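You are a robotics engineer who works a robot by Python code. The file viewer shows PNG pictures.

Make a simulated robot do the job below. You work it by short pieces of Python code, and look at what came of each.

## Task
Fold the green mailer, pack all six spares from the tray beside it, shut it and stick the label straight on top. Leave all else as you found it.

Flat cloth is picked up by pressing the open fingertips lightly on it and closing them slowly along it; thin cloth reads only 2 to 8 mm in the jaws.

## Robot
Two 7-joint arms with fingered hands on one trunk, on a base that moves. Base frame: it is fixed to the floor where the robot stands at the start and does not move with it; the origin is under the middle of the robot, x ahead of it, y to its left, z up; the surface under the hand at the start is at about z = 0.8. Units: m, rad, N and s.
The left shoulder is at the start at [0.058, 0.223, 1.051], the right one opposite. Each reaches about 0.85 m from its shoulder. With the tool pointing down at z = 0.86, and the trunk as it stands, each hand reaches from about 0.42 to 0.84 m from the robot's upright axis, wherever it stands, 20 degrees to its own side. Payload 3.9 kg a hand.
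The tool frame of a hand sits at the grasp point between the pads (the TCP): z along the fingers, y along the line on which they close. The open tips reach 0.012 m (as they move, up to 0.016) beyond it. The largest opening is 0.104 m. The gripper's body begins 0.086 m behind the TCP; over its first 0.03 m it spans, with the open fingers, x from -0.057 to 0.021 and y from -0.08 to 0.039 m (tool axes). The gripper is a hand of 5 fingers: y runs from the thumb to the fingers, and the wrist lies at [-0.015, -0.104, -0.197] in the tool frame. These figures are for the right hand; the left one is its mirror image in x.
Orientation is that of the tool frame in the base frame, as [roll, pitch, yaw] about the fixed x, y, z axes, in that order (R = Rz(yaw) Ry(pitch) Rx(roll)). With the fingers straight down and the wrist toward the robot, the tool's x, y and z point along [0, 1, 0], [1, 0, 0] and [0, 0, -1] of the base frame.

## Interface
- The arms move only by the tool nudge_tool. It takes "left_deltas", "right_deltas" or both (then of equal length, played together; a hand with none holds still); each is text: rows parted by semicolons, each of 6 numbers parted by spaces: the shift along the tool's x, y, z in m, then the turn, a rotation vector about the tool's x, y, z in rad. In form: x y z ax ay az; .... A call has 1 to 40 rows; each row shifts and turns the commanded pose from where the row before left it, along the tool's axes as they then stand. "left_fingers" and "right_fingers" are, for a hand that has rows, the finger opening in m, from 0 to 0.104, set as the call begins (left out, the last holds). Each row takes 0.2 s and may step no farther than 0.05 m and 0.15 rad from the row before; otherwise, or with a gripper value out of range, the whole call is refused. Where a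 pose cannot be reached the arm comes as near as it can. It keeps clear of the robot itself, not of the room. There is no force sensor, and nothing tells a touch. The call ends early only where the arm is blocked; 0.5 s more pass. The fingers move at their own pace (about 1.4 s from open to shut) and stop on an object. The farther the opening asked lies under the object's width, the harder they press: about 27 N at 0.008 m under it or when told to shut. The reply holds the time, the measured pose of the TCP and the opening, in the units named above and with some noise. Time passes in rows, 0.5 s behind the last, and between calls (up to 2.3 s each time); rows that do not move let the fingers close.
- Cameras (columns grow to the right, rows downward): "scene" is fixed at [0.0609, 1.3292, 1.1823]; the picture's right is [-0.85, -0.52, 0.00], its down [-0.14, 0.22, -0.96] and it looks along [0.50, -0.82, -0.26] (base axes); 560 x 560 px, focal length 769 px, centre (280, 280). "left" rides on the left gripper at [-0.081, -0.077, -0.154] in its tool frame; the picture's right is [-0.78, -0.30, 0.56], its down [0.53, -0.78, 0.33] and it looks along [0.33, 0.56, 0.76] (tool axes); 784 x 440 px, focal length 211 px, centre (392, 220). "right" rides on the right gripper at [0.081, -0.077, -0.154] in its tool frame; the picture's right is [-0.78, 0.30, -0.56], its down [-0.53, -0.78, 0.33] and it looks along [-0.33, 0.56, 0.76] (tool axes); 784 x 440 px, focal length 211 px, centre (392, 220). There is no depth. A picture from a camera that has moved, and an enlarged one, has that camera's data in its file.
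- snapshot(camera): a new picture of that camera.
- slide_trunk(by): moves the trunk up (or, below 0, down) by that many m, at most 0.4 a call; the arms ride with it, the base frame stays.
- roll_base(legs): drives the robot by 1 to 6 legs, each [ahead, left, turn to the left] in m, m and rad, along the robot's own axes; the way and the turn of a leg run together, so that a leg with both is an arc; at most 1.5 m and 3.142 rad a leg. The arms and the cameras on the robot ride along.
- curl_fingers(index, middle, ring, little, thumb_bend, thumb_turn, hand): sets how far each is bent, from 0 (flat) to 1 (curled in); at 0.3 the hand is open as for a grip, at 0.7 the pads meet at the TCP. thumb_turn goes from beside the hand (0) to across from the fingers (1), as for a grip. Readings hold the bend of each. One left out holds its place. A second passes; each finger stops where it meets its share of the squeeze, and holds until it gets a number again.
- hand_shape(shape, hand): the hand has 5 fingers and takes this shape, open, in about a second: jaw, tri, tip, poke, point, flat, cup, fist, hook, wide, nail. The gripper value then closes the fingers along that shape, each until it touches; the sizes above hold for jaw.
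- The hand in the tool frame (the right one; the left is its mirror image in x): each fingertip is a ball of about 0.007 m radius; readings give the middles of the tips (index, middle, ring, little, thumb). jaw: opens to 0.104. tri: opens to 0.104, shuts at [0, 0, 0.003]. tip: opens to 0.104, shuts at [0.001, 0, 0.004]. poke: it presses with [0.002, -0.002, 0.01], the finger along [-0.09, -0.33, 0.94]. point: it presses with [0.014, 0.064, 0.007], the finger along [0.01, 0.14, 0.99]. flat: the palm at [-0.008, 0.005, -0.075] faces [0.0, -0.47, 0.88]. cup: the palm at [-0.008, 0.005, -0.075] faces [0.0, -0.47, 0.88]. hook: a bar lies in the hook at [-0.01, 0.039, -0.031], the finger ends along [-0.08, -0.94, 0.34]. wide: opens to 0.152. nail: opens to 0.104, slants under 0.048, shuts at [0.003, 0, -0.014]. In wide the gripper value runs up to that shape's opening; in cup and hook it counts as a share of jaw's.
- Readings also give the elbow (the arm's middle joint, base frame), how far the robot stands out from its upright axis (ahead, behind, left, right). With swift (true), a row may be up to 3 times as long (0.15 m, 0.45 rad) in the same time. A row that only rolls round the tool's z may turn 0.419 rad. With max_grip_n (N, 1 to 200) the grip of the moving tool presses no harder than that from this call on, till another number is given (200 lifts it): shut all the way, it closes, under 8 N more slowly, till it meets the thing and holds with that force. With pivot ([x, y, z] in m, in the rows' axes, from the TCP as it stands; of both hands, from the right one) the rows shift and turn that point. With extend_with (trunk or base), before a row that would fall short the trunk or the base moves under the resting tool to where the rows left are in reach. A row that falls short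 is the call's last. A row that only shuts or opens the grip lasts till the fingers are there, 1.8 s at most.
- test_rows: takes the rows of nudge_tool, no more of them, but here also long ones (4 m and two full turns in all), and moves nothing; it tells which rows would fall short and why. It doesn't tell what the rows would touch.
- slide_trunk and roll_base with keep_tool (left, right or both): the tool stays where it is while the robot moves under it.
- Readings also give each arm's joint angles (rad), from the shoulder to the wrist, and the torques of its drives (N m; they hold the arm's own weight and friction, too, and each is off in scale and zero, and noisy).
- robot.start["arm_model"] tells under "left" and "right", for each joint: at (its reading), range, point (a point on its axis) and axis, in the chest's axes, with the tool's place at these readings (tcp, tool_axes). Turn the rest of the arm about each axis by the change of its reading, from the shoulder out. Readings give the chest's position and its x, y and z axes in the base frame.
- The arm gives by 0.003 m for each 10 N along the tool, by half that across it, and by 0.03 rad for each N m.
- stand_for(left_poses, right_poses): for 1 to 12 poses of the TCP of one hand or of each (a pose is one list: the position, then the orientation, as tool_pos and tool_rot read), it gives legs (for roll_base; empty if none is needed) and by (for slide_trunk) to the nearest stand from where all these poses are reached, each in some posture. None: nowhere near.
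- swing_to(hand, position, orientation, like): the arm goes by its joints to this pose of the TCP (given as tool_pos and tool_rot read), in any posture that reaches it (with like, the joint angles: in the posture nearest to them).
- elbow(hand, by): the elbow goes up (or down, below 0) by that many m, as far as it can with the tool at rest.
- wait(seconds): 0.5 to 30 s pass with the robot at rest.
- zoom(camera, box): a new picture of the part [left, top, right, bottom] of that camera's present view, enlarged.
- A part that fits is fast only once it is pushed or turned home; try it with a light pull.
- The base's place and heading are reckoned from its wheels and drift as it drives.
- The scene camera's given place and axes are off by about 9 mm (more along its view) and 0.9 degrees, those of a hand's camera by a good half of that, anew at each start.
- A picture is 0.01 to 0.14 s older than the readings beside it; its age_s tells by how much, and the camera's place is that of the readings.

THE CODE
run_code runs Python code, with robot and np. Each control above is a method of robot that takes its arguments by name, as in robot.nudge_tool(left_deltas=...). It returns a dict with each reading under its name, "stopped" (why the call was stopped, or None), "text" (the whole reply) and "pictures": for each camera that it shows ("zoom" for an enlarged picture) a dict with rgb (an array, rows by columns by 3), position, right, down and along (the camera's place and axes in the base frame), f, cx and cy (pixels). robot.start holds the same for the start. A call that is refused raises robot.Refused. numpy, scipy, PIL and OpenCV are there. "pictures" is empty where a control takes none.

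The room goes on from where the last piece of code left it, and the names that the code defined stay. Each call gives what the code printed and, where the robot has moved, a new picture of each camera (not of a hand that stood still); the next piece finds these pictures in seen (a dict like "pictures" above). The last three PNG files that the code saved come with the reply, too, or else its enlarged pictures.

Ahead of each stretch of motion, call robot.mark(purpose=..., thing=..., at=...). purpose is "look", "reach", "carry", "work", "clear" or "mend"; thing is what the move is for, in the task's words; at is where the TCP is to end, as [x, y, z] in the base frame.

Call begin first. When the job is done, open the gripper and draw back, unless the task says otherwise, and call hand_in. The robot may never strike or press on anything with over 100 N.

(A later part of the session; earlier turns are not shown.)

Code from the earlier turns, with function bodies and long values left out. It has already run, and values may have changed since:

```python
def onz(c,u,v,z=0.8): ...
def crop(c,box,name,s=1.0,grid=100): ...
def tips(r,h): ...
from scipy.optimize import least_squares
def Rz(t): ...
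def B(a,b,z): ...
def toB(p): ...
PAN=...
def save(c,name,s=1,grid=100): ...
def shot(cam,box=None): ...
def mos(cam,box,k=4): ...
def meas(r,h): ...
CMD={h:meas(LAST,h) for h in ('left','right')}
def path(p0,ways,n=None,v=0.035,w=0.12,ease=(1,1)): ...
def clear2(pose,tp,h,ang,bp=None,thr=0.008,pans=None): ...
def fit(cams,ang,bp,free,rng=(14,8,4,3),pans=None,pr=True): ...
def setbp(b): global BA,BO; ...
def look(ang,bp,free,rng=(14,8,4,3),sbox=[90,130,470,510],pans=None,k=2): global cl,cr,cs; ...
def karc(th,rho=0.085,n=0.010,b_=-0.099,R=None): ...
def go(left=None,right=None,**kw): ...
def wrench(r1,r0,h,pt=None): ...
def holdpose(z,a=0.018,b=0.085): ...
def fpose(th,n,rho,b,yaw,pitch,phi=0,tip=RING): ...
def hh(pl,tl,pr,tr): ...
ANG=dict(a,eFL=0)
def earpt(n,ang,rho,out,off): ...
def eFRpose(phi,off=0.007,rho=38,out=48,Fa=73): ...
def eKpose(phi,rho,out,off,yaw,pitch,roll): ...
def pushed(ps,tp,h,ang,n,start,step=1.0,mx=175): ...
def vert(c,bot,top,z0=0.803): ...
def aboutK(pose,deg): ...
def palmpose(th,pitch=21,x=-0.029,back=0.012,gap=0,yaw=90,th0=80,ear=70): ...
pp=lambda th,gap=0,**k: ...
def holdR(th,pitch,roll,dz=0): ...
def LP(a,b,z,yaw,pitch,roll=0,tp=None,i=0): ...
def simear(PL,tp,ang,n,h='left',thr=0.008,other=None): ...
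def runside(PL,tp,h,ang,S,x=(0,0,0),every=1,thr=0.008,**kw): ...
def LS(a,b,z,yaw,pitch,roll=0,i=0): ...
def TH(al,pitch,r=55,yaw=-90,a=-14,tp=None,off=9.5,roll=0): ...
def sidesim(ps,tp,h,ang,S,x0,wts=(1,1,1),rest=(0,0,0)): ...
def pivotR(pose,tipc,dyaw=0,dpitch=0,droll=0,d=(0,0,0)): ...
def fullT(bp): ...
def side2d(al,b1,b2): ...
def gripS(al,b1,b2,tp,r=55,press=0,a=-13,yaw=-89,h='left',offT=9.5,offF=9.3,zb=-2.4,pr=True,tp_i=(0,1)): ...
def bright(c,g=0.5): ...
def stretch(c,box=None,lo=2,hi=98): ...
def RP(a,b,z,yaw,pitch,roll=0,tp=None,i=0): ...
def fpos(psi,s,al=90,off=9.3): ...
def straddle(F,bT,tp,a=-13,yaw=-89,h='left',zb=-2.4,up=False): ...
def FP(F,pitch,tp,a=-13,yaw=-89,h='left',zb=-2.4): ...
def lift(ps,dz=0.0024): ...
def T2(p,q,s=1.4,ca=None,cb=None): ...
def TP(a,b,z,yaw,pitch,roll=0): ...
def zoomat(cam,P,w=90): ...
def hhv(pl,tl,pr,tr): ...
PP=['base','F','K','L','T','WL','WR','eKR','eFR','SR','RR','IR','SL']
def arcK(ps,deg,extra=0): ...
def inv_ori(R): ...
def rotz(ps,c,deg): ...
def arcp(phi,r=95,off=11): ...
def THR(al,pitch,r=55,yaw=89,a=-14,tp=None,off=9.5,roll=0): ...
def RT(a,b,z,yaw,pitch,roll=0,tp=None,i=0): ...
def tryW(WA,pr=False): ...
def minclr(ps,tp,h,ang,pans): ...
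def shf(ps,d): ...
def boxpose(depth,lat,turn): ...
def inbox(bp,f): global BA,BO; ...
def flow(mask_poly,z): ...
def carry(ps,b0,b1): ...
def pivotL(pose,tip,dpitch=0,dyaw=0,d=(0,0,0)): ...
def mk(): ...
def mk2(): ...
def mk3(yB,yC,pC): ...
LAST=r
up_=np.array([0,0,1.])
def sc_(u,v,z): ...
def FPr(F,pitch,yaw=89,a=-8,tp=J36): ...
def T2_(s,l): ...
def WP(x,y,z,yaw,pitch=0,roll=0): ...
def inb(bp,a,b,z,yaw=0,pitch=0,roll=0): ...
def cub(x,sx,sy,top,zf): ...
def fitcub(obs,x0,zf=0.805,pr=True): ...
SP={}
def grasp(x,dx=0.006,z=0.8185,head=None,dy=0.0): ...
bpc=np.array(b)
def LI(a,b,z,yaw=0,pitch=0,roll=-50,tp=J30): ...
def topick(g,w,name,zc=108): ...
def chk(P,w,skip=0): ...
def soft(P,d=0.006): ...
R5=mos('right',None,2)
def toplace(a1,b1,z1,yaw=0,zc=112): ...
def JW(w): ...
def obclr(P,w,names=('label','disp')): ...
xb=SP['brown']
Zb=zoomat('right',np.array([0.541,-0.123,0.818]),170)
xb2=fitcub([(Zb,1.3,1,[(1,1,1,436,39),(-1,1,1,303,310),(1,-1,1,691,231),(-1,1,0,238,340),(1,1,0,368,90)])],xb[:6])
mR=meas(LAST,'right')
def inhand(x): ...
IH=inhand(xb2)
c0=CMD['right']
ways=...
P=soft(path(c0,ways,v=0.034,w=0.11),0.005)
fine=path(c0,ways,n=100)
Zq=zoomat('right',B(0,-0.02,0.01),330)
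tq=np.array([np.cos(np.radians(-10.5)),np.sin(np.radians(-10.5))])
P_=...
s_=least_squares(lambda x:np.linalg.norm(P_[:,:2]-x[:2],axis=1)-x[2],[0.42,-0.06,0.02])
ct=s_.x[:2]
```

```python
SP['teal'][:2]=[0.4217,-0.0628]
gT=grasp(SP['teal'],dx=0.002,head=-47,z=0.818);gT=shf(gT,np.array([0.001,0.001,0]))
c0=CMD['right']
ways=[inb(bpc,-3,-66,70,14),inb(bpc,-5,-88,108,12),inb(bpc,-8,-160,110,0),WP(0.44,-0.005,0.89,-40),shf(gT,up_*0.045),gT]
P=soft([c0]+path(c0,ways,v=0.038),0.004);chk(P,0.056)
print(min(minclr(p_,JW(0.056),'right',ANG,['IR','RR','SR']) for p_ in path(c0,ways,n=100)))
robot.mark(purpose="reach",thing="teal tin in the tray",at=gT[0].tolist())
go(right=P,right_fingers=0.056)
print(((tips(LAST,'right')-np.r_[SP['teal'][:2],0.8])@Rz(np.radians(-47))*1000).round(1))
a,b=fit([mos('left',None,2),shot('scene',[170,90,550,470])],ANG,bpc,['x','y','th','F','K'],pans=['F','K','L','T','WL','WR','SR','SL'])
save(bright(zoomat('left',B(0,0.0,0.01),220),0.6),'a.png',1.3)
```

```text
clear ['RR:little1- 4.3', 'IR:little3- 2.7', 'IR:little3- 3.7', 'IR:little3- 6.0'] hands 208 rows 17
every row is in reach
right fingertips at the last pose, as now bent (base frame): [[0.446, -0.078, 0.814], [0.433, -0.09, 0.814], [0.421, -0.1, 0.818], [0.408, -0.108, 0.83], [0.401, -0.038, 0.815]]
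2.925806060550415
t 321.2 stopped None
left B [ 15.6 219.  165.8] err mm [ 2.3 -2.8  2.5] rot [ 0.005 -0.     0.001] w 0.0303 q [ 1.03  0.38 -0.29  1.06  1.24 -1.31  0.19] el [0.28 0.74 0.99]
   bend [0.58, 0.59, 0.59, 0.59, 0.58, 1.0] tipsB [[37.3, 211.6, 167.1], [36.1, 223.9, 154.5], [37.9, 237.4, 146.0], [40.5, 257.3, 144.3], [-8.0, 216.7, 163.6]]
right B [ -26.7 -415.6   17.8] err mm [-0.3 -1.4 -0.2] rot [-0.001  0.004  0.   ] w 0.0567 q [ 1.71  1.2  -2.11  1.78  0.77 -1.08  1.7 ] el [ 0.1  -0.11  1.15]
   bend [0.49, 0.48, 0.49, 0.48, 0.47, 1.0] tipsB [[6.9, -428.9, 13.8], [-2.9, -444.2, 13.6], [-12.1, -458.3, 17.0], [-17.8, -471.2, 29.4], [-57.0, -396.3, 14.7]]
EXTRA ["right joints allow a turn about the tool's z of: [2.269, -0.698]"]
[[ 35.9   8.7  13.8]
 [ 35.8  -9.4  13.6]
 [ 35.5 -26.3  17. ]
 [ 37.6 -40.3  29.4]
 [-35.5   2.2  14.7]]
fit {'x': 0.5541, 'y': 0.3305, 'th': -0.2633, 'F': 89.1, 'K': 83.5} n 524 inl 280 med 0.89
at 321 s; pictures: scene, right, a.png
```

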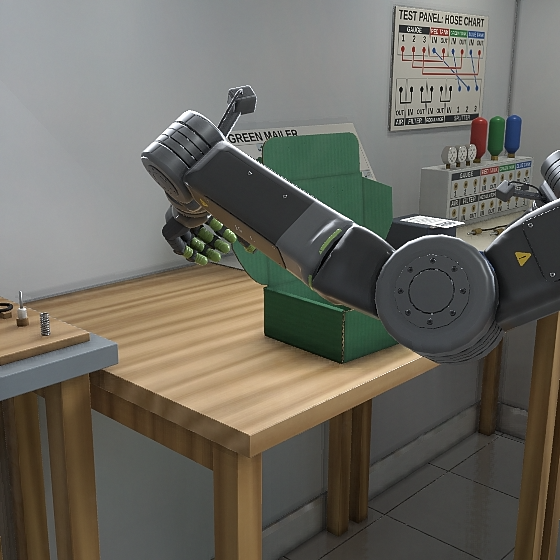

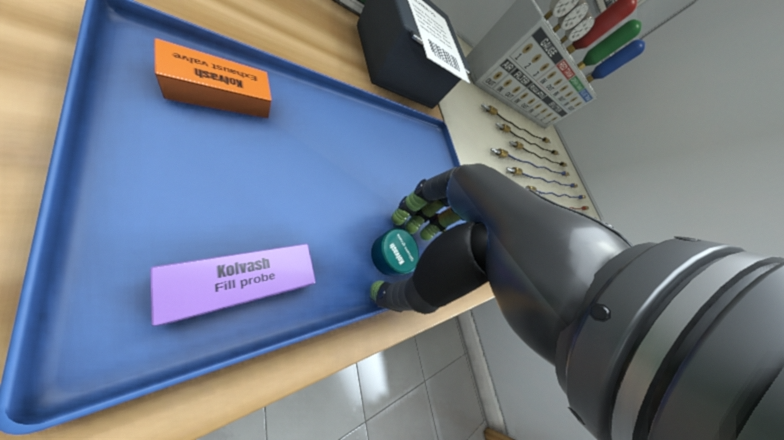

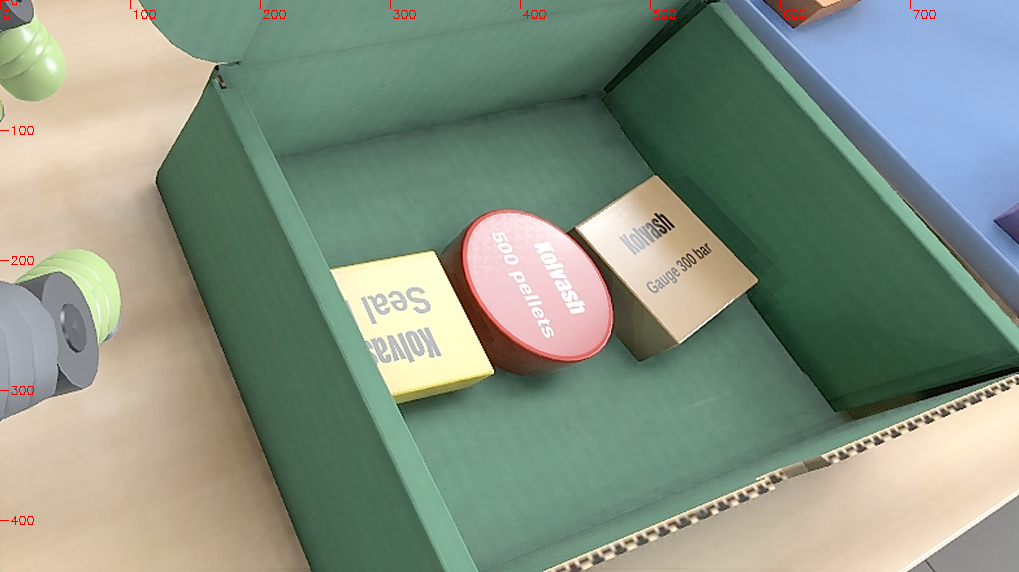

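```python
bpc=np.array([0.5548,0.3318,-0.260]);setbp(bpc)
robot.mark(purpose="reach",thing="teal tin in the tray",at=gT[0].tolist())
go(right=[gT],right_fingers=0.0)
assert 0.028<LAST['right_gripper_width']<0.042
P=toplace(0,0,32.6,-8);chk(P,0.04,2)
robot.mark(purpose="carry",thing="teal tin into the mailer",at=P[-1][0].tolist())
go(right=P)
save(bright(zoomat('left',B(0,0.0,0.01),220),0.6),'a.png',1.3)
Zq=zoomat('right',B(0,0.03,0.02),330);save(bright(Zq,0.6),'b.png',1.3)
```

```text
t 323.0 stopped None
left B [ 15.1 220.6 166.1] err mm [ 2.2 -2.8  2.8] rot [ 0.005 -0.     0.001] w 0.0303 q [ 1.03  0.38 -0.29  1.06  1.24 -1.31  0.19] el [0.28 0.74 0.99]
   bend [0.58, 0.59, 0.59, 0.59, 0.58, 1.0] tipsB [[36.8, 213.3, 167.4], [35.6, 225.6, 154.8], [37.3, 239.0, 146.3], [39.8, 259.0, 144.6], [-8.5, 218.2, 163.9]]
right B [ -25.6 -414.    18.2] err mm [-0.2 -1.4  0.2] rot [-0.003  0.004  0.   ] w 0.0288 q [ 1.71  1.2  -2.11  1.78  0.77 -1.08  1.7 ] el [ 0.1  -0.11  1.15]
   bend [0.58, 0.58, 0.65, 0.64, 0.57, 1.0] tipsB [[-3.6, -420.4, 14.0], [-13.5, -434.6, 12.8], [-27.4, -445.1, 18.1], [-34.1, -458.7, 31.2], [-47.9, -400.1, 14.9]]
EXTRA ["right joints allow a turn about the tool's z of: [2.269, -0.698]"]
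clear [] hands 107 rows 17
every row is in reach
right fingertips at the last pose, as now bent (base frame): [[0.575, 0.328, 0.829], [0.569, 0.312, 0.828], [0.556, 0.299, 0.833], [0.552, 0.285, 0.845], [0.529, 0.341, 0.83]]
t 326.7 stopped None
left B [ 13.  222.6 165.8] err mm [ 0.1 -0.8  2.5] rot [ 0.003 -0.002 -0.001] w 0.0303 q [ 1.03  0.39 -0.29  1.07  1.24 -1.31  0.2 ] el [0.27 0.74 0.99]
   bend [0.58, 0.59, 0.59, 0.59, 0.58, 1.0] tipsB [[34.7, 215.4, 167.1], [33.5, 227.7, 154.5], [35.1, 241.1, 146.0], [37.6, 261.0, 144.3], [-10.6, 220.2, 163.6]]
right B [-2.9  0.1 37.3] err mm [-2.9  0.1  4.7] rot [-0.007  0.007  0.001] w 0.0295 q [ 1.63  0.23 -1.94  1.4   0.94 -1.23  1.74] el [0.3  0.12 1.14]
   bend [0.59, 0.59, 0.65, 0.65, 0.57, 1.0] tipsB [[18.6, 3.2, 32.9], [15.9, -13.9, 33.5], [8.1, -29.0, 37.2], [7.5, -44.1, 50.2], [-28.1, 4.7, 34.4]]
EXTRA ["right joints allow a turn about the tool's z of: [1.222, -1.047]"]
at 327 s; pictures: scene, right, a.png, b.png
```

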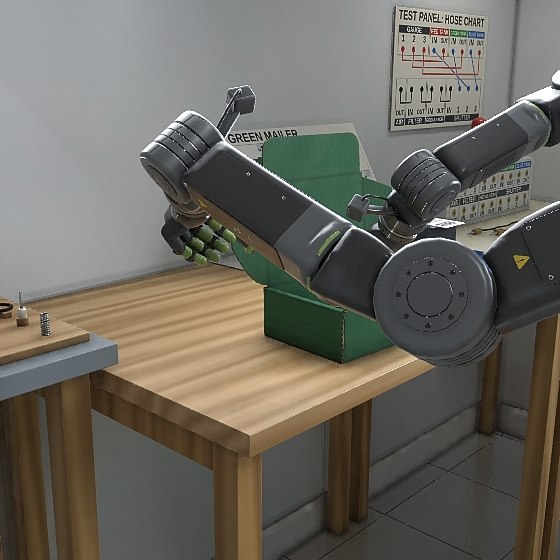

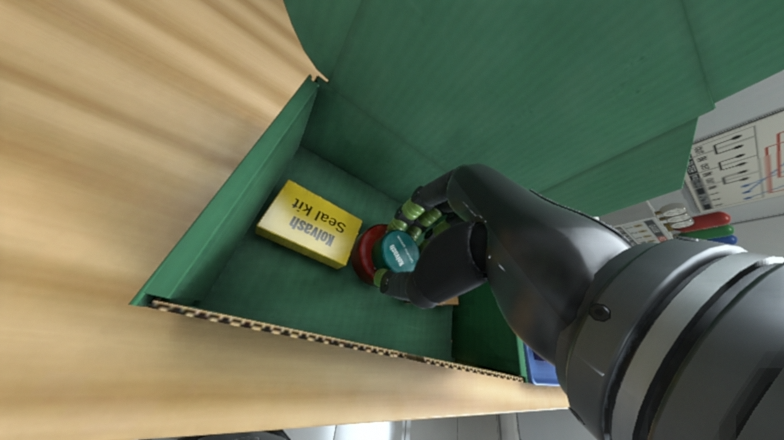

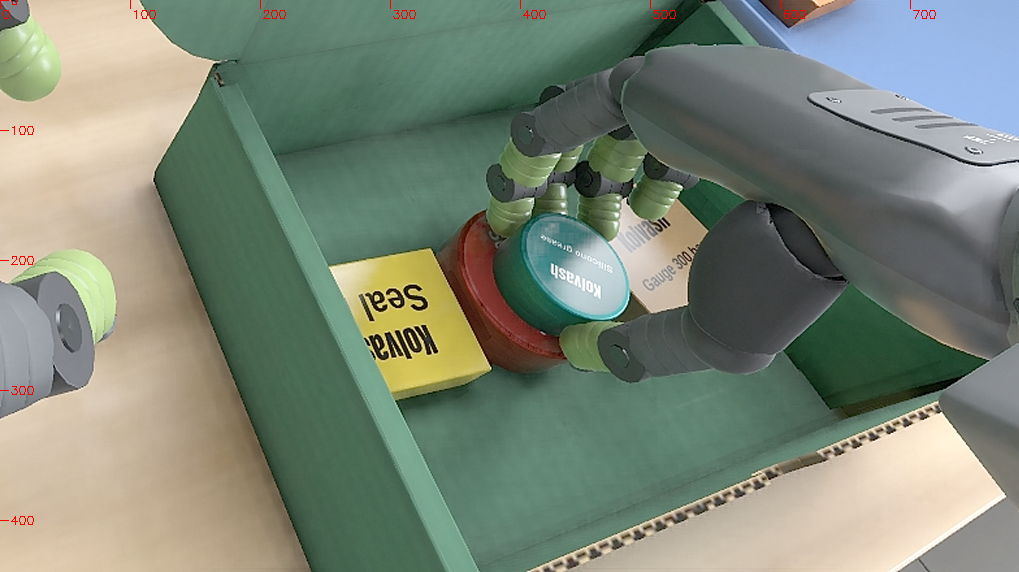

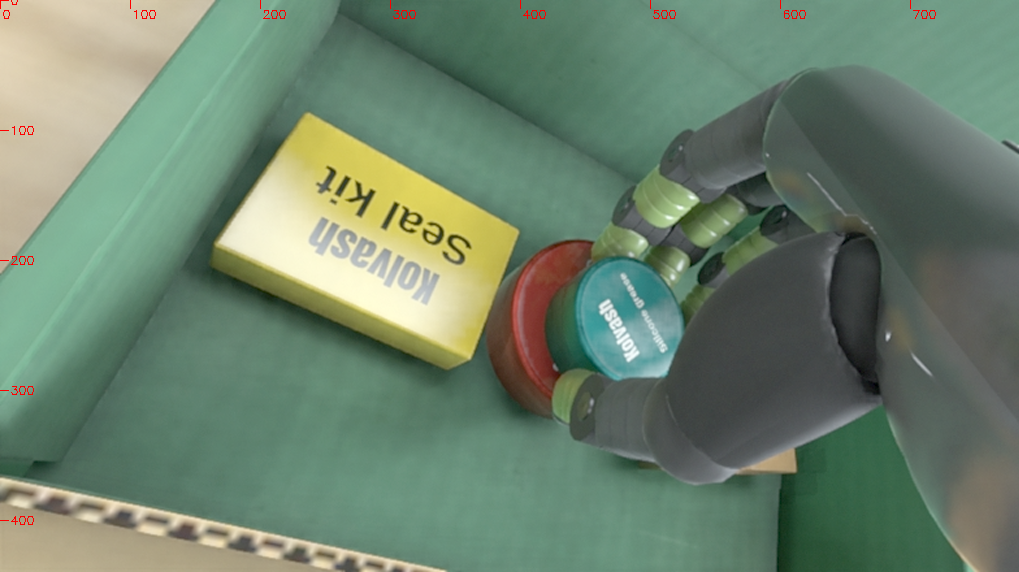

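```python
gP=grasp(SP['purple'],dx=0.007,dy=0.0045,z=0.8185);gP=shf(gP,np.array([0.0005,0.001,0]))
c0=CMD['right']
ways=[inb(bpc,0,0,68,-8),inb(bpc,-6,-42,106,-6),inb(bpc,-16,-135,110,0),shf(gP,np.array([0.004,0.025,0.07])),shf(gP,up_*0.035),gP]
P=soft([c0]+path(c0,ways,v=0.038),0.004);chk(P,0.047)
robot.mark(purpose="reach",thing="purple spare (Fill probe) in the tray",at=gP[0].tolist())
go(right=P,right_fingers=0.047)
print(((tips(LAST,'right')-np.r_[SP['purple'][:2],0.8])@Rz(SP['purple'][2])*1000).round(1))
save(bright(zoomat('left',B(0,0.0,0.01),220),0.6),'a.png',1.3)
```

```text
clear [] hands 107 rows 15
every row is in reach
right fingertips at the last pose, as now bent (base frame): [[0.465, 0.055, 0.815], [0.463, 0.038, 0.815], [0.455, 0.022, 0.819], [0.455, 0.008, 0.831], [0.418, 0.056, 0.816]]
t 331.0 stopped None
left B [ 14.3 220.3 164.9] err mm [ 1.4 -3.2  1.6] rot [ 0.003 -0.     0.001] w 0.0303 q [ 1.03  0.39 -0.29  1.07  1.24 -1.31  0.2 ] el [0.27 0.74 0.99]
   bend [0.58, 0.59, 0.59, 0.59, 0.58, 1.0] tipsB [[36.0, 213.0, 166.2], [34.7, 225.3, 153.6], [36.4, 238.7, 145.2], [38.9, 258.7, 143.5], [-9.4, 217.8, 162.7]]
right B [ -35.8 -298.7   18.7] err mm [-1.7 -1.6  0.2] rot [-0.     0.003 -0.003] w 0.0466 q [ 1.72  1.14 -2.12  1.87  0.78 -0.76  1.24] el [ 0.11 -0.11  1.15]
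   bend [0.52, 0.52, 0.52, 0.52, 0.53, 1.0] tipsB [[-5.9, -288.2, 14.3], [-3.4, -305.2, 14.5], [-1.5, -322.2, 18.2], [2.8, -335.8, 30.3], [-66.3, -302.6, 15.8]]
EXTRA ["right joints allow a turn about the tool's z of: [2.443, -0.349]"]
[[ 34.1  13.2  14.3]
 [ 34.2  -4.   14.5]
 [ 33.9 -21.1  18.2]
 [ 36.3 -35.1  30.3]
 [-27.7   7.   15.8]]
at 331 s; pictures: scene, right, a.png
```

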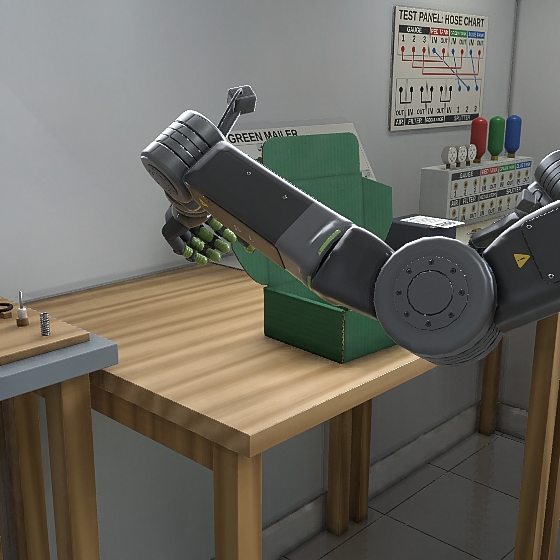

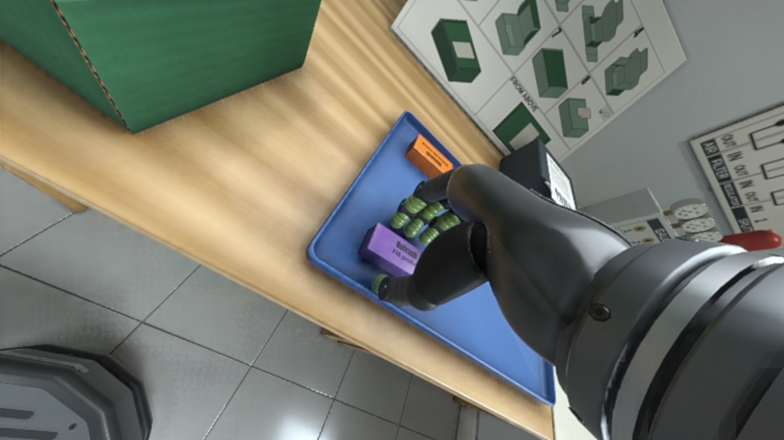

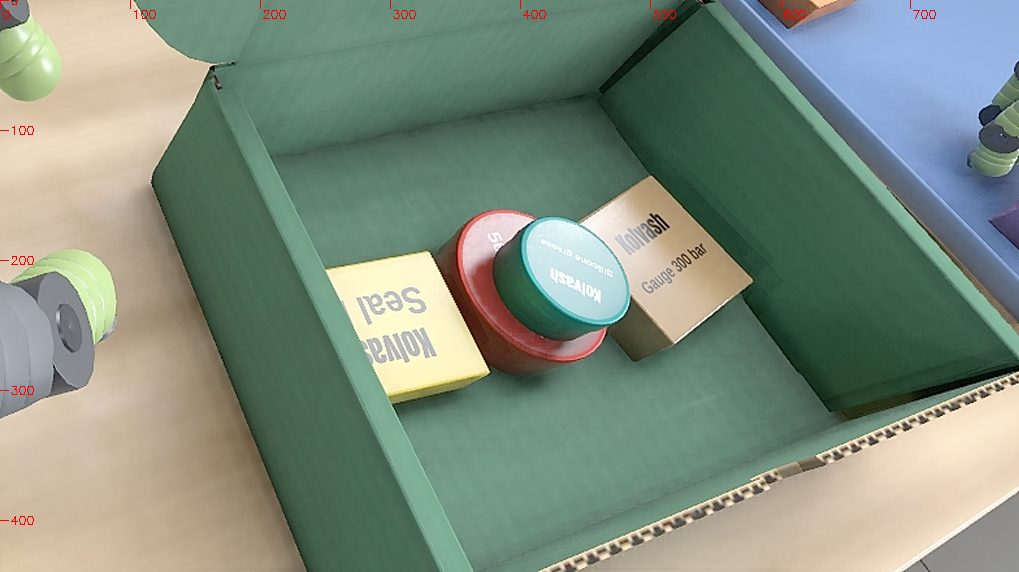

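```python
robot.mark(purpose="reach",thing="purple spare (Fill probe) in the tray",at=gP[0].tolist())
go(right=[gP],right_fingers=0.0)
assert 0.016<LAST['right_gripper_width']<0.028
c0=CMD['right']
ways=[shf(c0,up_*0.035),shf(c0,np.array([0.008,0.05,0.083])),inb(bpc,-12,-135,114,2),inb(bpc,-2,35,108,0),inb(bpc,1,69,72,0),inb(bpc,1,69,32.5,0)]
P=soft(path(c0,ways,v=0.036),0.005);chk(P,0.03,2)
robot.mark(purpose="carry",thing="purple spare (Fill probe) into the mailer",at=P[-1][0].tolist())
go(right=P)
save(bright(zoomat('left',B(0,0.03,0.01),220),0.6),'a.png',1.3)
Zq=zoomat('right',B(0,0.06,0.03),260);save(bright(Zq,0.6),'b.png',1.3)
```

```text
t 332.7 stopped None
left B [ 14.2 220.2 164.7] err mm [ 1.3 -3.2  1.4] rot [ 0.003 -0.     0.001] w 0.0303 q [ 1.03  0.39 -0.29  1.07  1.24 -1.31  0.2 ] el [0.27 0.74 0.99]
   bend [0.58, 0.59, 0.59, 0.59, 0.58, 1.0] tipsB [[35.9, 213.0, 166.0], [34.6, 225.3, 153.4], [36.3, 238.7, 145.0], [38.8, 258.7, 143.3], [-9.4, 217.8, 162.5]]
right B [ -35.9 -298.6   18.6] err mm [-1.8 -1.4  0.1] rot [-0.     0.003 -0.003] w 0.0209 q [ 1.72  1.14 -2.12  1.87  0.78 -0.76  1.24] el [ 0.11 -0.11  1.15]
   bend [0.61, 0.62, 0.63, 0.66, 0.62, 1.0] tipsB [[-19.0, -290.3, 14.8], [-17.1, -307.9, 15.0], [-15.6, -324.2, 18.9], [-16.9, -337.6, 30.8], [-53.9, -299.7, 16.1]]
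EXTRA ["right joints allow a turn about the tool's z of: [2.443, -0.349]"]
clear [] hands 66 rows 16
every row is in reach
right fingertips at the last pose, as now bent (base frame): [[0.591, 0.398, 0.829], [0.586, 0.381, 0.83], [0.58, 0.366, 0.833], [0.574, 0.353, 0.845], [0.555, 0.402, 0.83]]
t 336.4 stopped None
left B [ 13.2 220.9 166.2] err mm [ 0.3 -2.5  2.9] rot [ 0.003 -0.001  0.001] w 0.0303 q [ 1.03  0.39 -0.29  1.06  1.24 -1.31  0.19] el [0.28 0.74 0.99]
   bend [0.58, 0.59, 0.59, 0.59, 0.58, 1.0] tipsB [[34.8, 213.6, 167.5], [33.6, 225.9, 154.9], [35.3, 239.3, 146.5], [37.9, 259.3, 144.7], [-10.5, 218.5, 164.0]]
right B [-0.2 68.8 36.4] err mm [-1.2 -0.2  3.9] rot [-0.005  0.    -0.004] w 0.0199 q [ 1.61  0.05 -1.95  1.19  1.   -1.13  1.59] el [0.31 0.17 1.14]
   bend [0.62, 0.63, 0.64, 0.67, 0.62, 1.0] tipsB [[16.1, 75.4, 32.6], [16.6, 58.8, 32.3], [15.8, 41.9, 36.4], [13.5, 27.6, 48.8], [-18.1, 70.0, 33.8]]
EXTRA ["right joints allow a turn about the tool's z of: [0.873, -1.745]"]
at 336 s; pictures: scene, right, a.png, b.png
```

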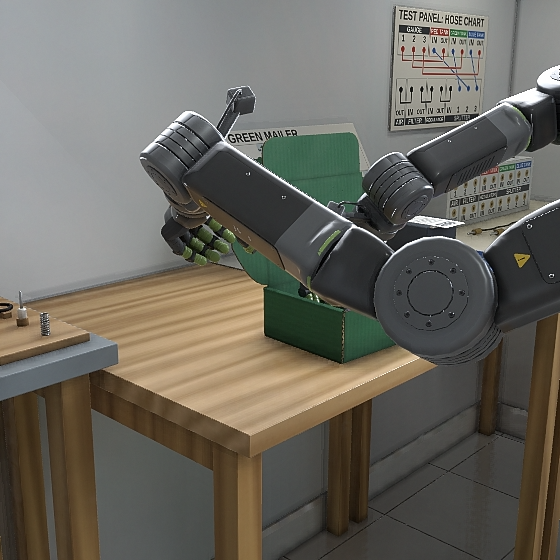

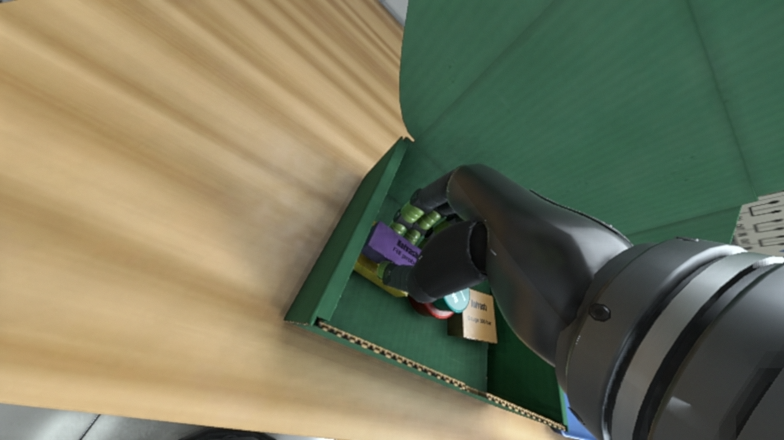

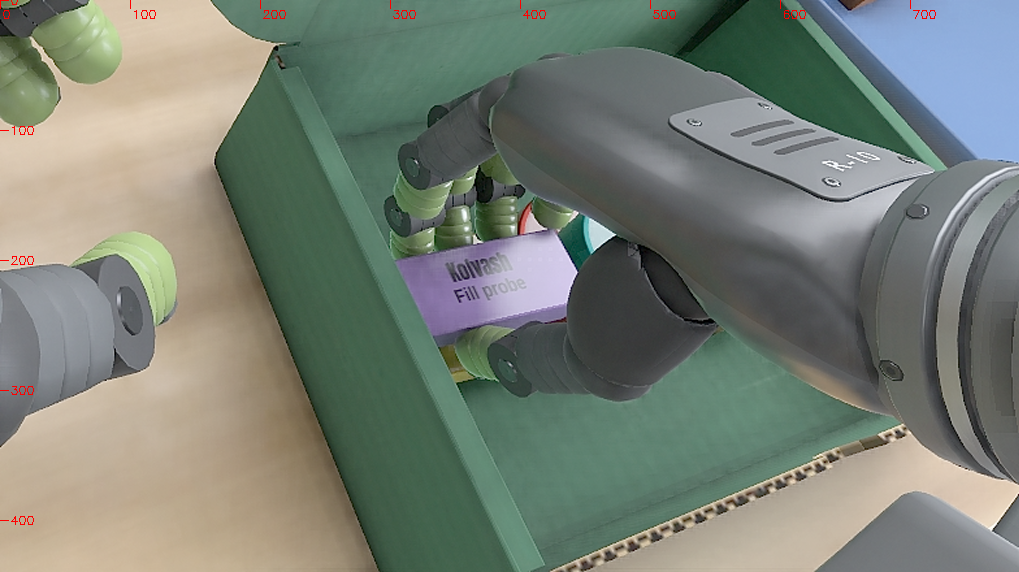

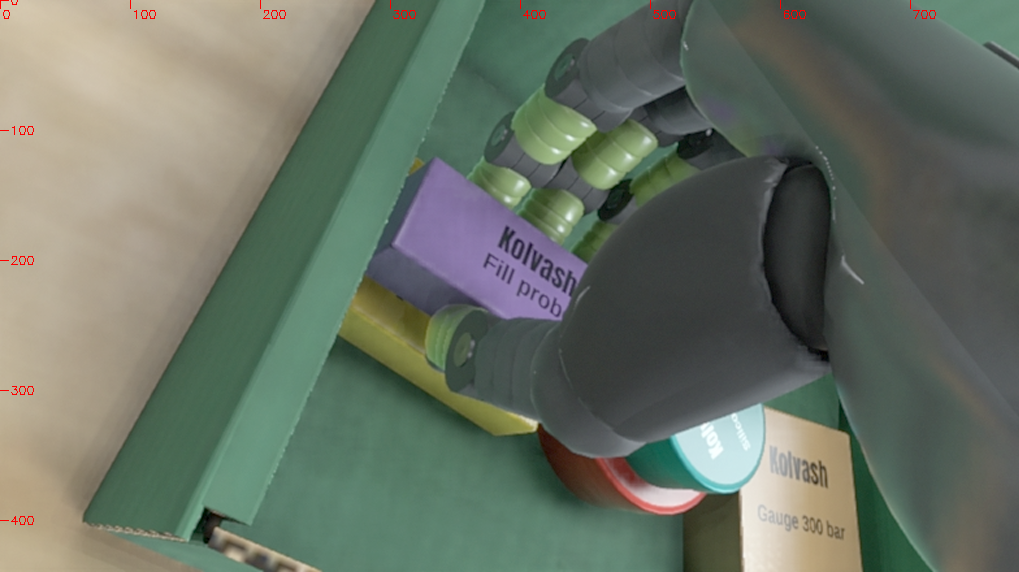

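```python
gO=grasp(SP['orange'],dx=0.006,dy=-0.001,z=0.8188);gO=shf(gO,np.array([0.001,0.001,0]))
c0=CMD['right']
ways=[inb(bpc,0,69,68,0),inb(bpc,-3,24,106,0),inb(bpc,-4,-135,110,2),inb(bpc,20,-215,104,4),shf(gO,np.array([-0.012,0.012,0.06])),shf(gO,up_*0.028),gO]
P=soft([c0]+path(c0,ways,v=0.038),0.004);chk(P,0.04)
print(min(minclr(p_,JW(0.04),'right',ANG,['WR','L','IR','RR']) for p_ in path(c0,ways,n=100)))
```

```text
clear [] hands 66 rows 17
every row is in reach
right fingertips at the last pose, as now bent (base frame): [[0.595, 0.039, 0.815], [0.592, 0.022, 0.815], [0.589, 0.006, 0.819], [0.585, -0.008, 0.831], [0.559, 0.039, 0.816]]
7.628740786894456
at 336 s; pictures: scene
```

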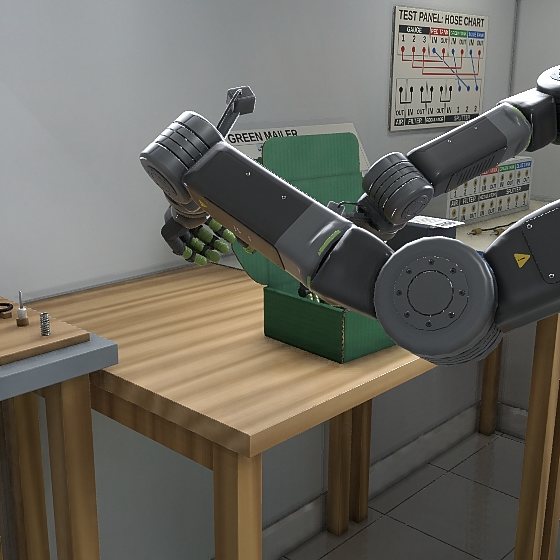

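```python
robot.mark(purpose="reach",thing="orange spare (Exhaust valve) in the tray",at=gO[0].tolist())
go(right=P,right_fingers=0.04)
d_=((tips(LAST,'right')-np.r_[SP['orange'][:2],0.8])@Rz(SP['orange'][2])*1000).round(1);print(d_)
Zo2=zoomat('right',np.array([0.578,0.03,0.818]),200);save(Zo2,'b.png',1.3)
save(bright(zoomat('left',B(0,0.0,0.01),220),0.6),'a.png',1.3)
```

```text
t 341.5 stopped None
left B [ 14.9 221.2 166.2] err mm [ 2.  -2.2  2.9] rot [ 0.004  0.001 -0.   ] w 0.0303 q [ 1.03  0.39 -0.29  1.07  1.24 -1.31  0.2 ] el [0.28 0.74 0.99]
   bend [0.58, 0.59, 0.59, 0.59, 0.58, 1.0] tipsB [[36.6, 213.9, 167.5], [35.4, 226.2, 154.9], [37.1, 239.7, 146.5], [39.6, 259.6, 144.8], [-8.7, 218.7, 164.0]]
right B [  97.1 -279.6   19.8] err mm [-1.9 -0.7  1. ] rot [-0.002  0.006  0.003] w 0.0393 q [ 1.63  0.81 -2.01  1.27  1.19 -0.63  0.86] el [ 0.2  -0.05  1.14]
   bend [0.54, 0.55, 0.55, 0.55, 0.55, 1.0] tipsB [[123.0, -270.1, 16.0], [124.8, -287.2, 16.0], [126.9, -302.9, 19.8], [131.4, -318.3, 30.9], [68.1, -282.6, 16.6]]
EXTRA ["right joints allow a turn about the tool's z of: [1.571, -0.175]"]
[[ 24.8  13.2  16. ]
 [ 24.6  -4.   16. ]
 [ 24.8 -19.9  19.8]
 [ 27.5 -35.7  30.9]
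 [-31.2   7.2  16.6]]
at 342 s; pictures: scene, right, b.png, a.png
```

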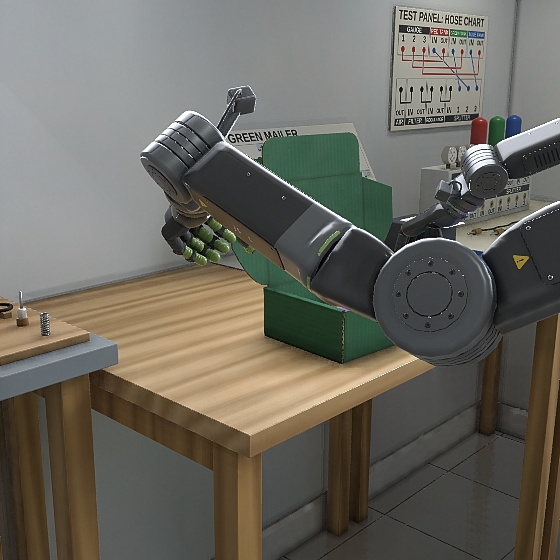

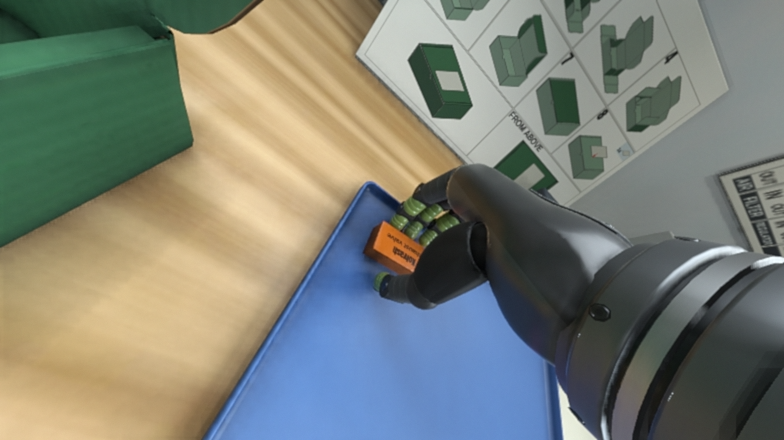

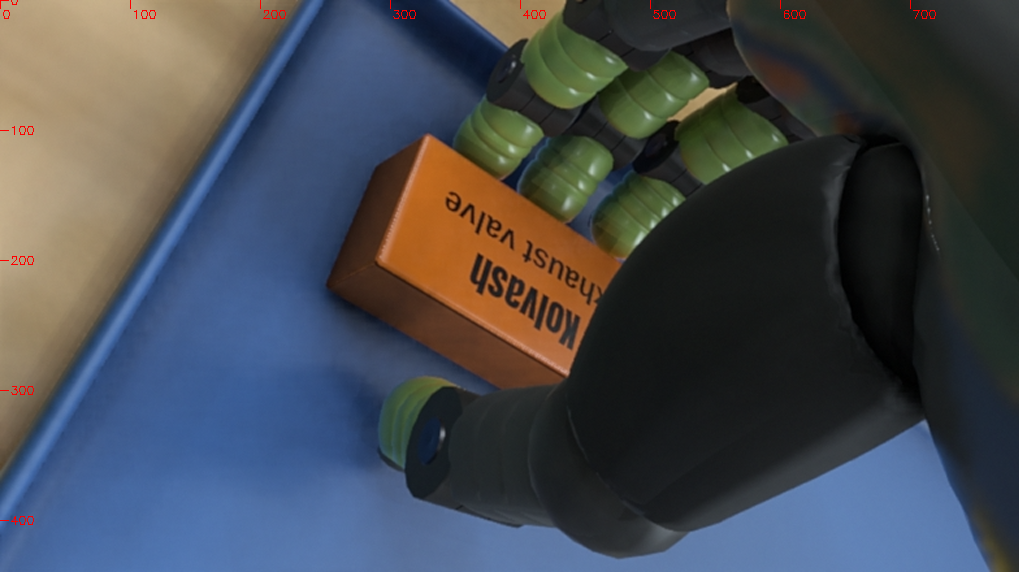

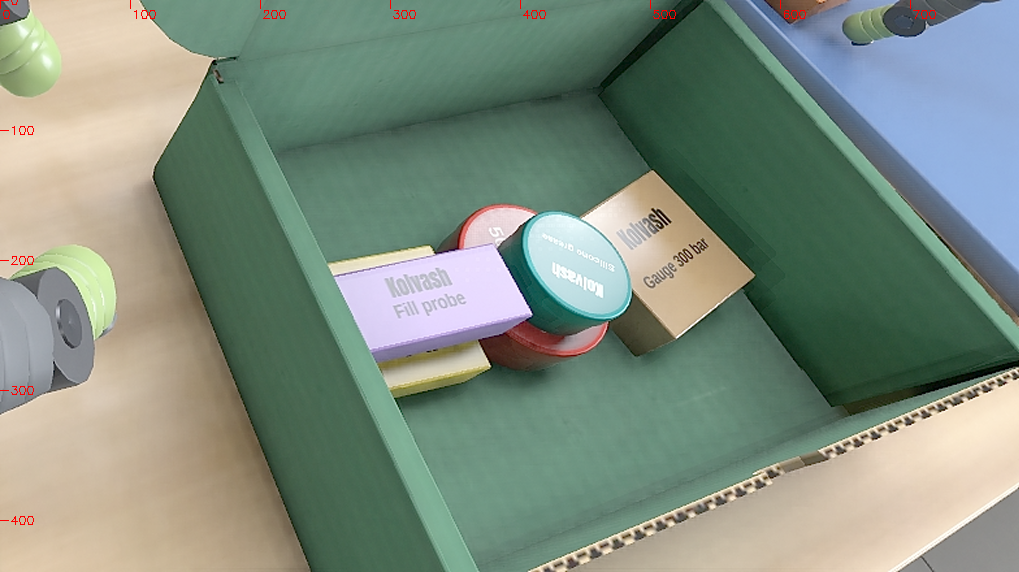

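```python
robot.mark(purpose="reach",thing="orange spare (Exhaust valve) in the tray",at=gO[0].tolist())
go(right=[gO],right_fingers=0.0)
assert 0.018<LAST['right_gripper_width']<0.03
c0=CMD['right']
ways=[shf(c0,up_*0.03),shf(c0,np.array([-0.018,0.018,0.068])),inb(bpc,14,-205,108,8),inb(bpc,-4,-135,114,11),inb(bpc,-4,-78,110,12),inb(bpc,-4,-56,74,12),inb(bpc,-4,-56,37.8,12)]
P=soft(path(c0,ways,v=0.034),0.005);chk(P,0.028,2)
print(min(minclr(p_,JW(0.028),'right',ANG,['WR','L','IR','RR']) for p_ in path(c0,ways,n=100)))
robot.mark(purpose="carry",thing="orange spare (Exhaust valve) into the mailer",at=P[-1][0].tolist())
go(right=P)
save(bright(zoomat('left',B(0,-0.02,0.01),220),0.6),'a.png',1.3)
Zq=zoomat('right',B(0,0.03,0.02),420);save(bright(Zq,0.6),'b.png',1.3)
```

```text
t 342.7 stopped None
left B [ 14.9 221.  166.1] err mm [ 2.  -2.5  2.8] rot [0.005 0.001 0.001] w 0.0303 q [ 1.03  0.39 -0.29  1.07  1.24 -1.31  0.2 ] el [0.28 0.74 0.99]
   bend [0.58, 0.59, 0.59, 0.59, 0.58, 1.0] tipsB [[36.6, 213.6, 167.4], [35.4, 226.0, 154.8], [37.1, 239.4, 146.4], [39.6, 259.4, 144.7], [-8.7, 218.6, 163.9]]
right B [  96.9 -280.    19.8] err mm [-2. -1.  1.] rot [-0.001  0.006  0.003] w 0.0223 q [ 1.63  0.81 -2.02  1.27  1.19 -0.63  0.86] el [ 0.2  -0.05  1.14]
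   bend [0.61, 0.61, 0.62, 0.65, 0.61, 1.0] tipsB [[115.1, -271.3, 16.1], [116.9, -288.0, 16.1], [118.0, -305.3, 19.8], [117.6, -320.8, 31.7], [78.0, -281.6, 16.5]]
EXTRA ["right joints allow a turn about the tool's z of: [1.571, -0.175]"]
clear [] hands 198 rows 14
every row is in reach
right fingertips at the last pose, as now bent (base frame): [[0.554, 0.282, 0.834], [0.553, 0.265, 0.834], [0.551, 0.248, 0.838], [0.548, 0.234, 0.85], [0.516, 0.279, 0.835]]
10.309764826667735
t 345.8 stopped None
left B [ 14.  222.4 166.3] err mm [ 1.1 -1.   3. ] rot [ 0.004 -0.003  0.001] w 0.0303 q [ 1.03  0.39 -0.29  1.07  1.24 -1.31  0.2 ] el [0.28 0.74 0.99]
   bend [0.58, 0.59, 0.59, 0.59, 0.58, 1.0] tipsB [[35.7, 215.1, 167.6], [34.5, 227.3, 155.0], [36.2, 240.7, 146.5], [38.7, 260.7, 144.7], [-9.6, 220.0, 164.1]]
right B [ -4.9 -57.6  40.4] err mm [-0.9 -1.6  2.6] rot [ 0.001 -0.002 -0.004] w 0.021 q [ 1.69  0.49 -1.99  1.6   0.9  -0.96  1.43] el [0.27 0.04 1.15]
   bend [0.61, 0.61, 0.62, 0.66, 0.61, 1.0] tipsB [[12.4, -47.5, 36.0], [15.7, -63.6, 36.3], [18.4, -80.1, 40.2], [19.1, -96.1, 52.1], [-24.4, -61.7, 37.2]]
EXTRA ["right joints allow a turn about the tool's z of: [1.92, -0.524]"]
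at 346 s; pictures: scene, right, a.png, b.png
```

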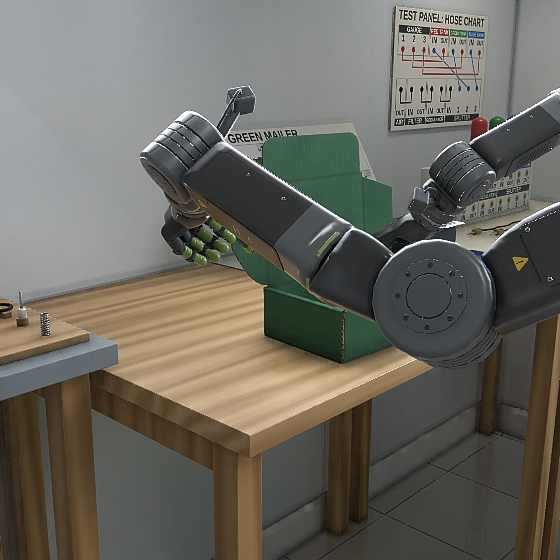

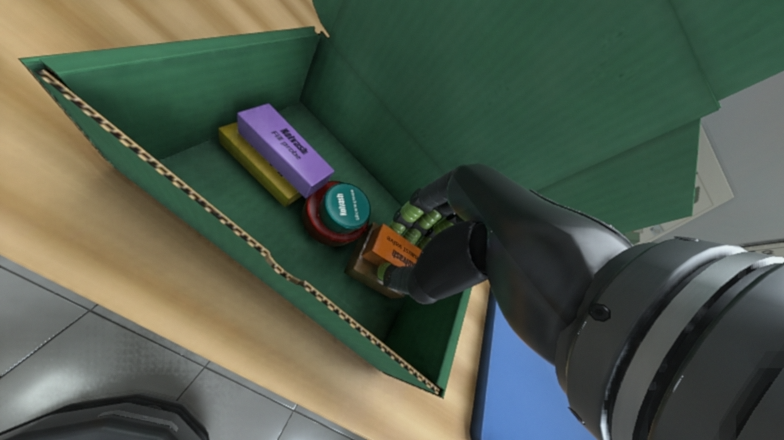

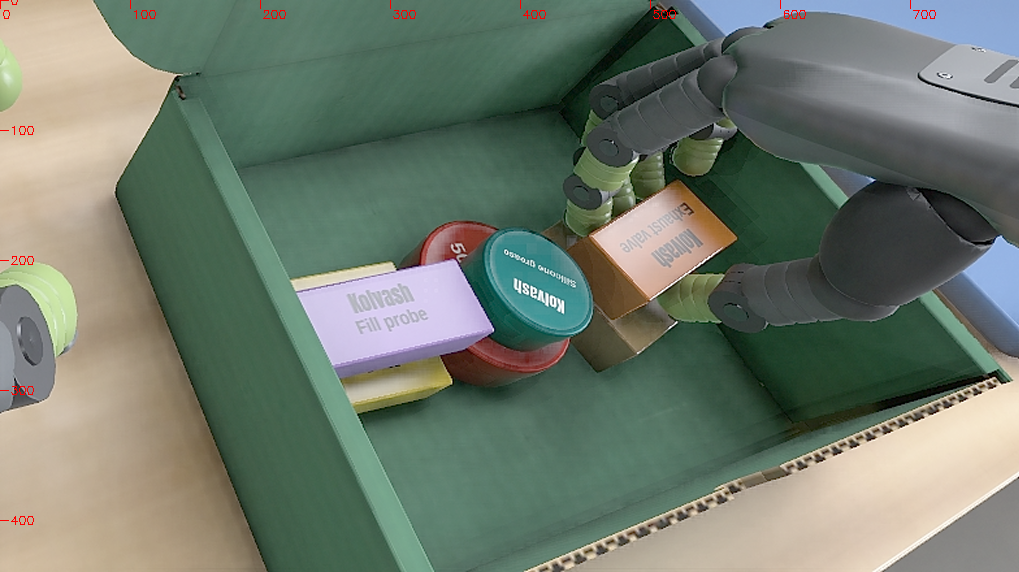

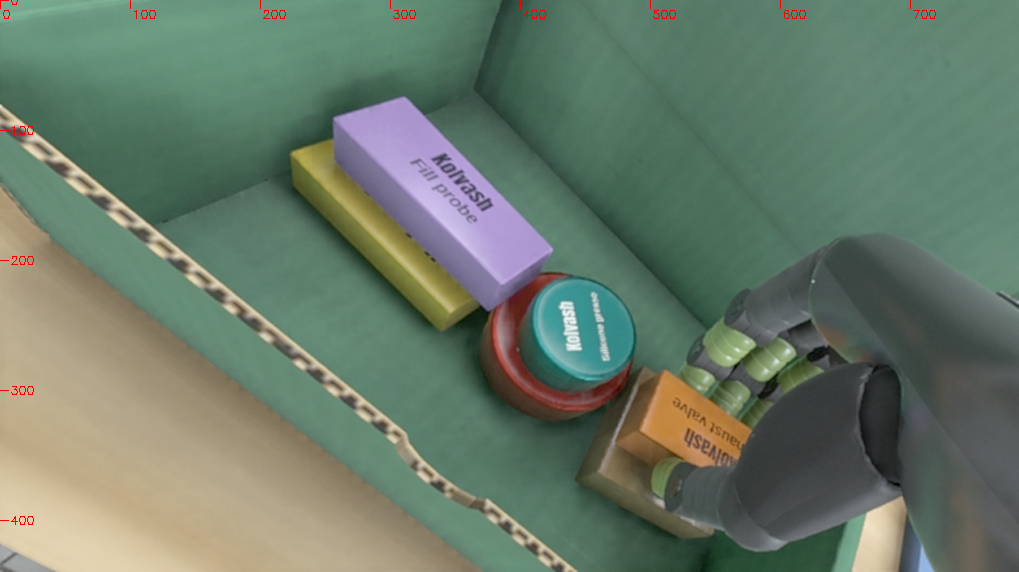

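```python
xp_=fitcub([(Zq,1.3,1,[(1,1,1,405,97),(-1,1,1,334,118),(-1,-1,1,503,289),(1,-1,1,553,251),(-1,1,0,335,163),(-1,-1,0,487,310)])],[0.57,0.4,-0.3,0.025,0.069,0.84],zf=0.821)
print([(toB(cub(xp_,sx,sy,1,0.803))*1000).round(1) for sx in (1,-1) for sy in (1,-1)])
print('yellow',(toB(onz(Zq,290/1.3,153/1.3,0.8205))*1000).round(1),(toB(onz(Zq,293/1.3,186/1.3,0.803))*1000).round(1))
print('foot',[(toB(onz(Zq,u/1.3,v/1.3,0.803))*1000).round(1) for u,v in [(474,91),(270,179),(165,222)]])
a,b=look(ANG,bpc,['x','y','th','F','K','L','WR','WL','T'],pans=['F','K','L','T','WL','WR','SR','SL'],sbox=[170,90,550,470]);print(a,b)
print([k for k in PAN])
```

```text
c [0.5702 0.3921] head -17.3 w,l [25.5 68.9] top 0.8409 floor 0.821 rms 0.25
[array([13.6, 96.1, 40.9]), array([10.7, 27.3, 40.9]), array([-11.8,  97.2,  40.9]), array([-14.8,  28.3,  40.9])]
yellow [-20.  105.4  20.5] [-20.1 105.4   3. ]
foot [array([ 74.8, 111.7,   3. ]), array([-23.7, 110.5,   3. ]), array([-55.8, 110.7,   3. ])]
fit {'x': 0.5543, 'y': 0.3301, 'th': -0.2622, 'F': 89.4, 'K': 84.1, 'L': 0.7, 'WR': 11.1, 'WL': -1.8, 'T': -0.3} n 703 inl 489 med 0.49
centre depth 133.9 lateral -354.3 turn vs table -3.2
{'K': np.float64(84.14882747472984), 'WR': np.float64(11.112269121629145), 'L': np.float64(0.6838397152719361), 'T': np.float64(-0.2851168167520472), 'F': np.float64(89.39524509353679), 'eFL': 90, 'eFR': 90, 'eKR': 90, 'eKL': 90, 'SL': 90, 'RL': 86, 'IL': 94, 'SR': 90, 'RR': 88, 'IR': 92, 'WL': np.float64(-1.779882065061642)} [ 0.5543  0.3301 -0.2622]
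['base', 'F', 'K', 'L', 'T', 'eKL', 'eFL', 'WL', 'SL', 'RL', 'IL', 'eKR', 'eFR', 'WR', 'SR', 'RR', 'IR']
at 346 s; pictures: a.png, b.png, c.png
```

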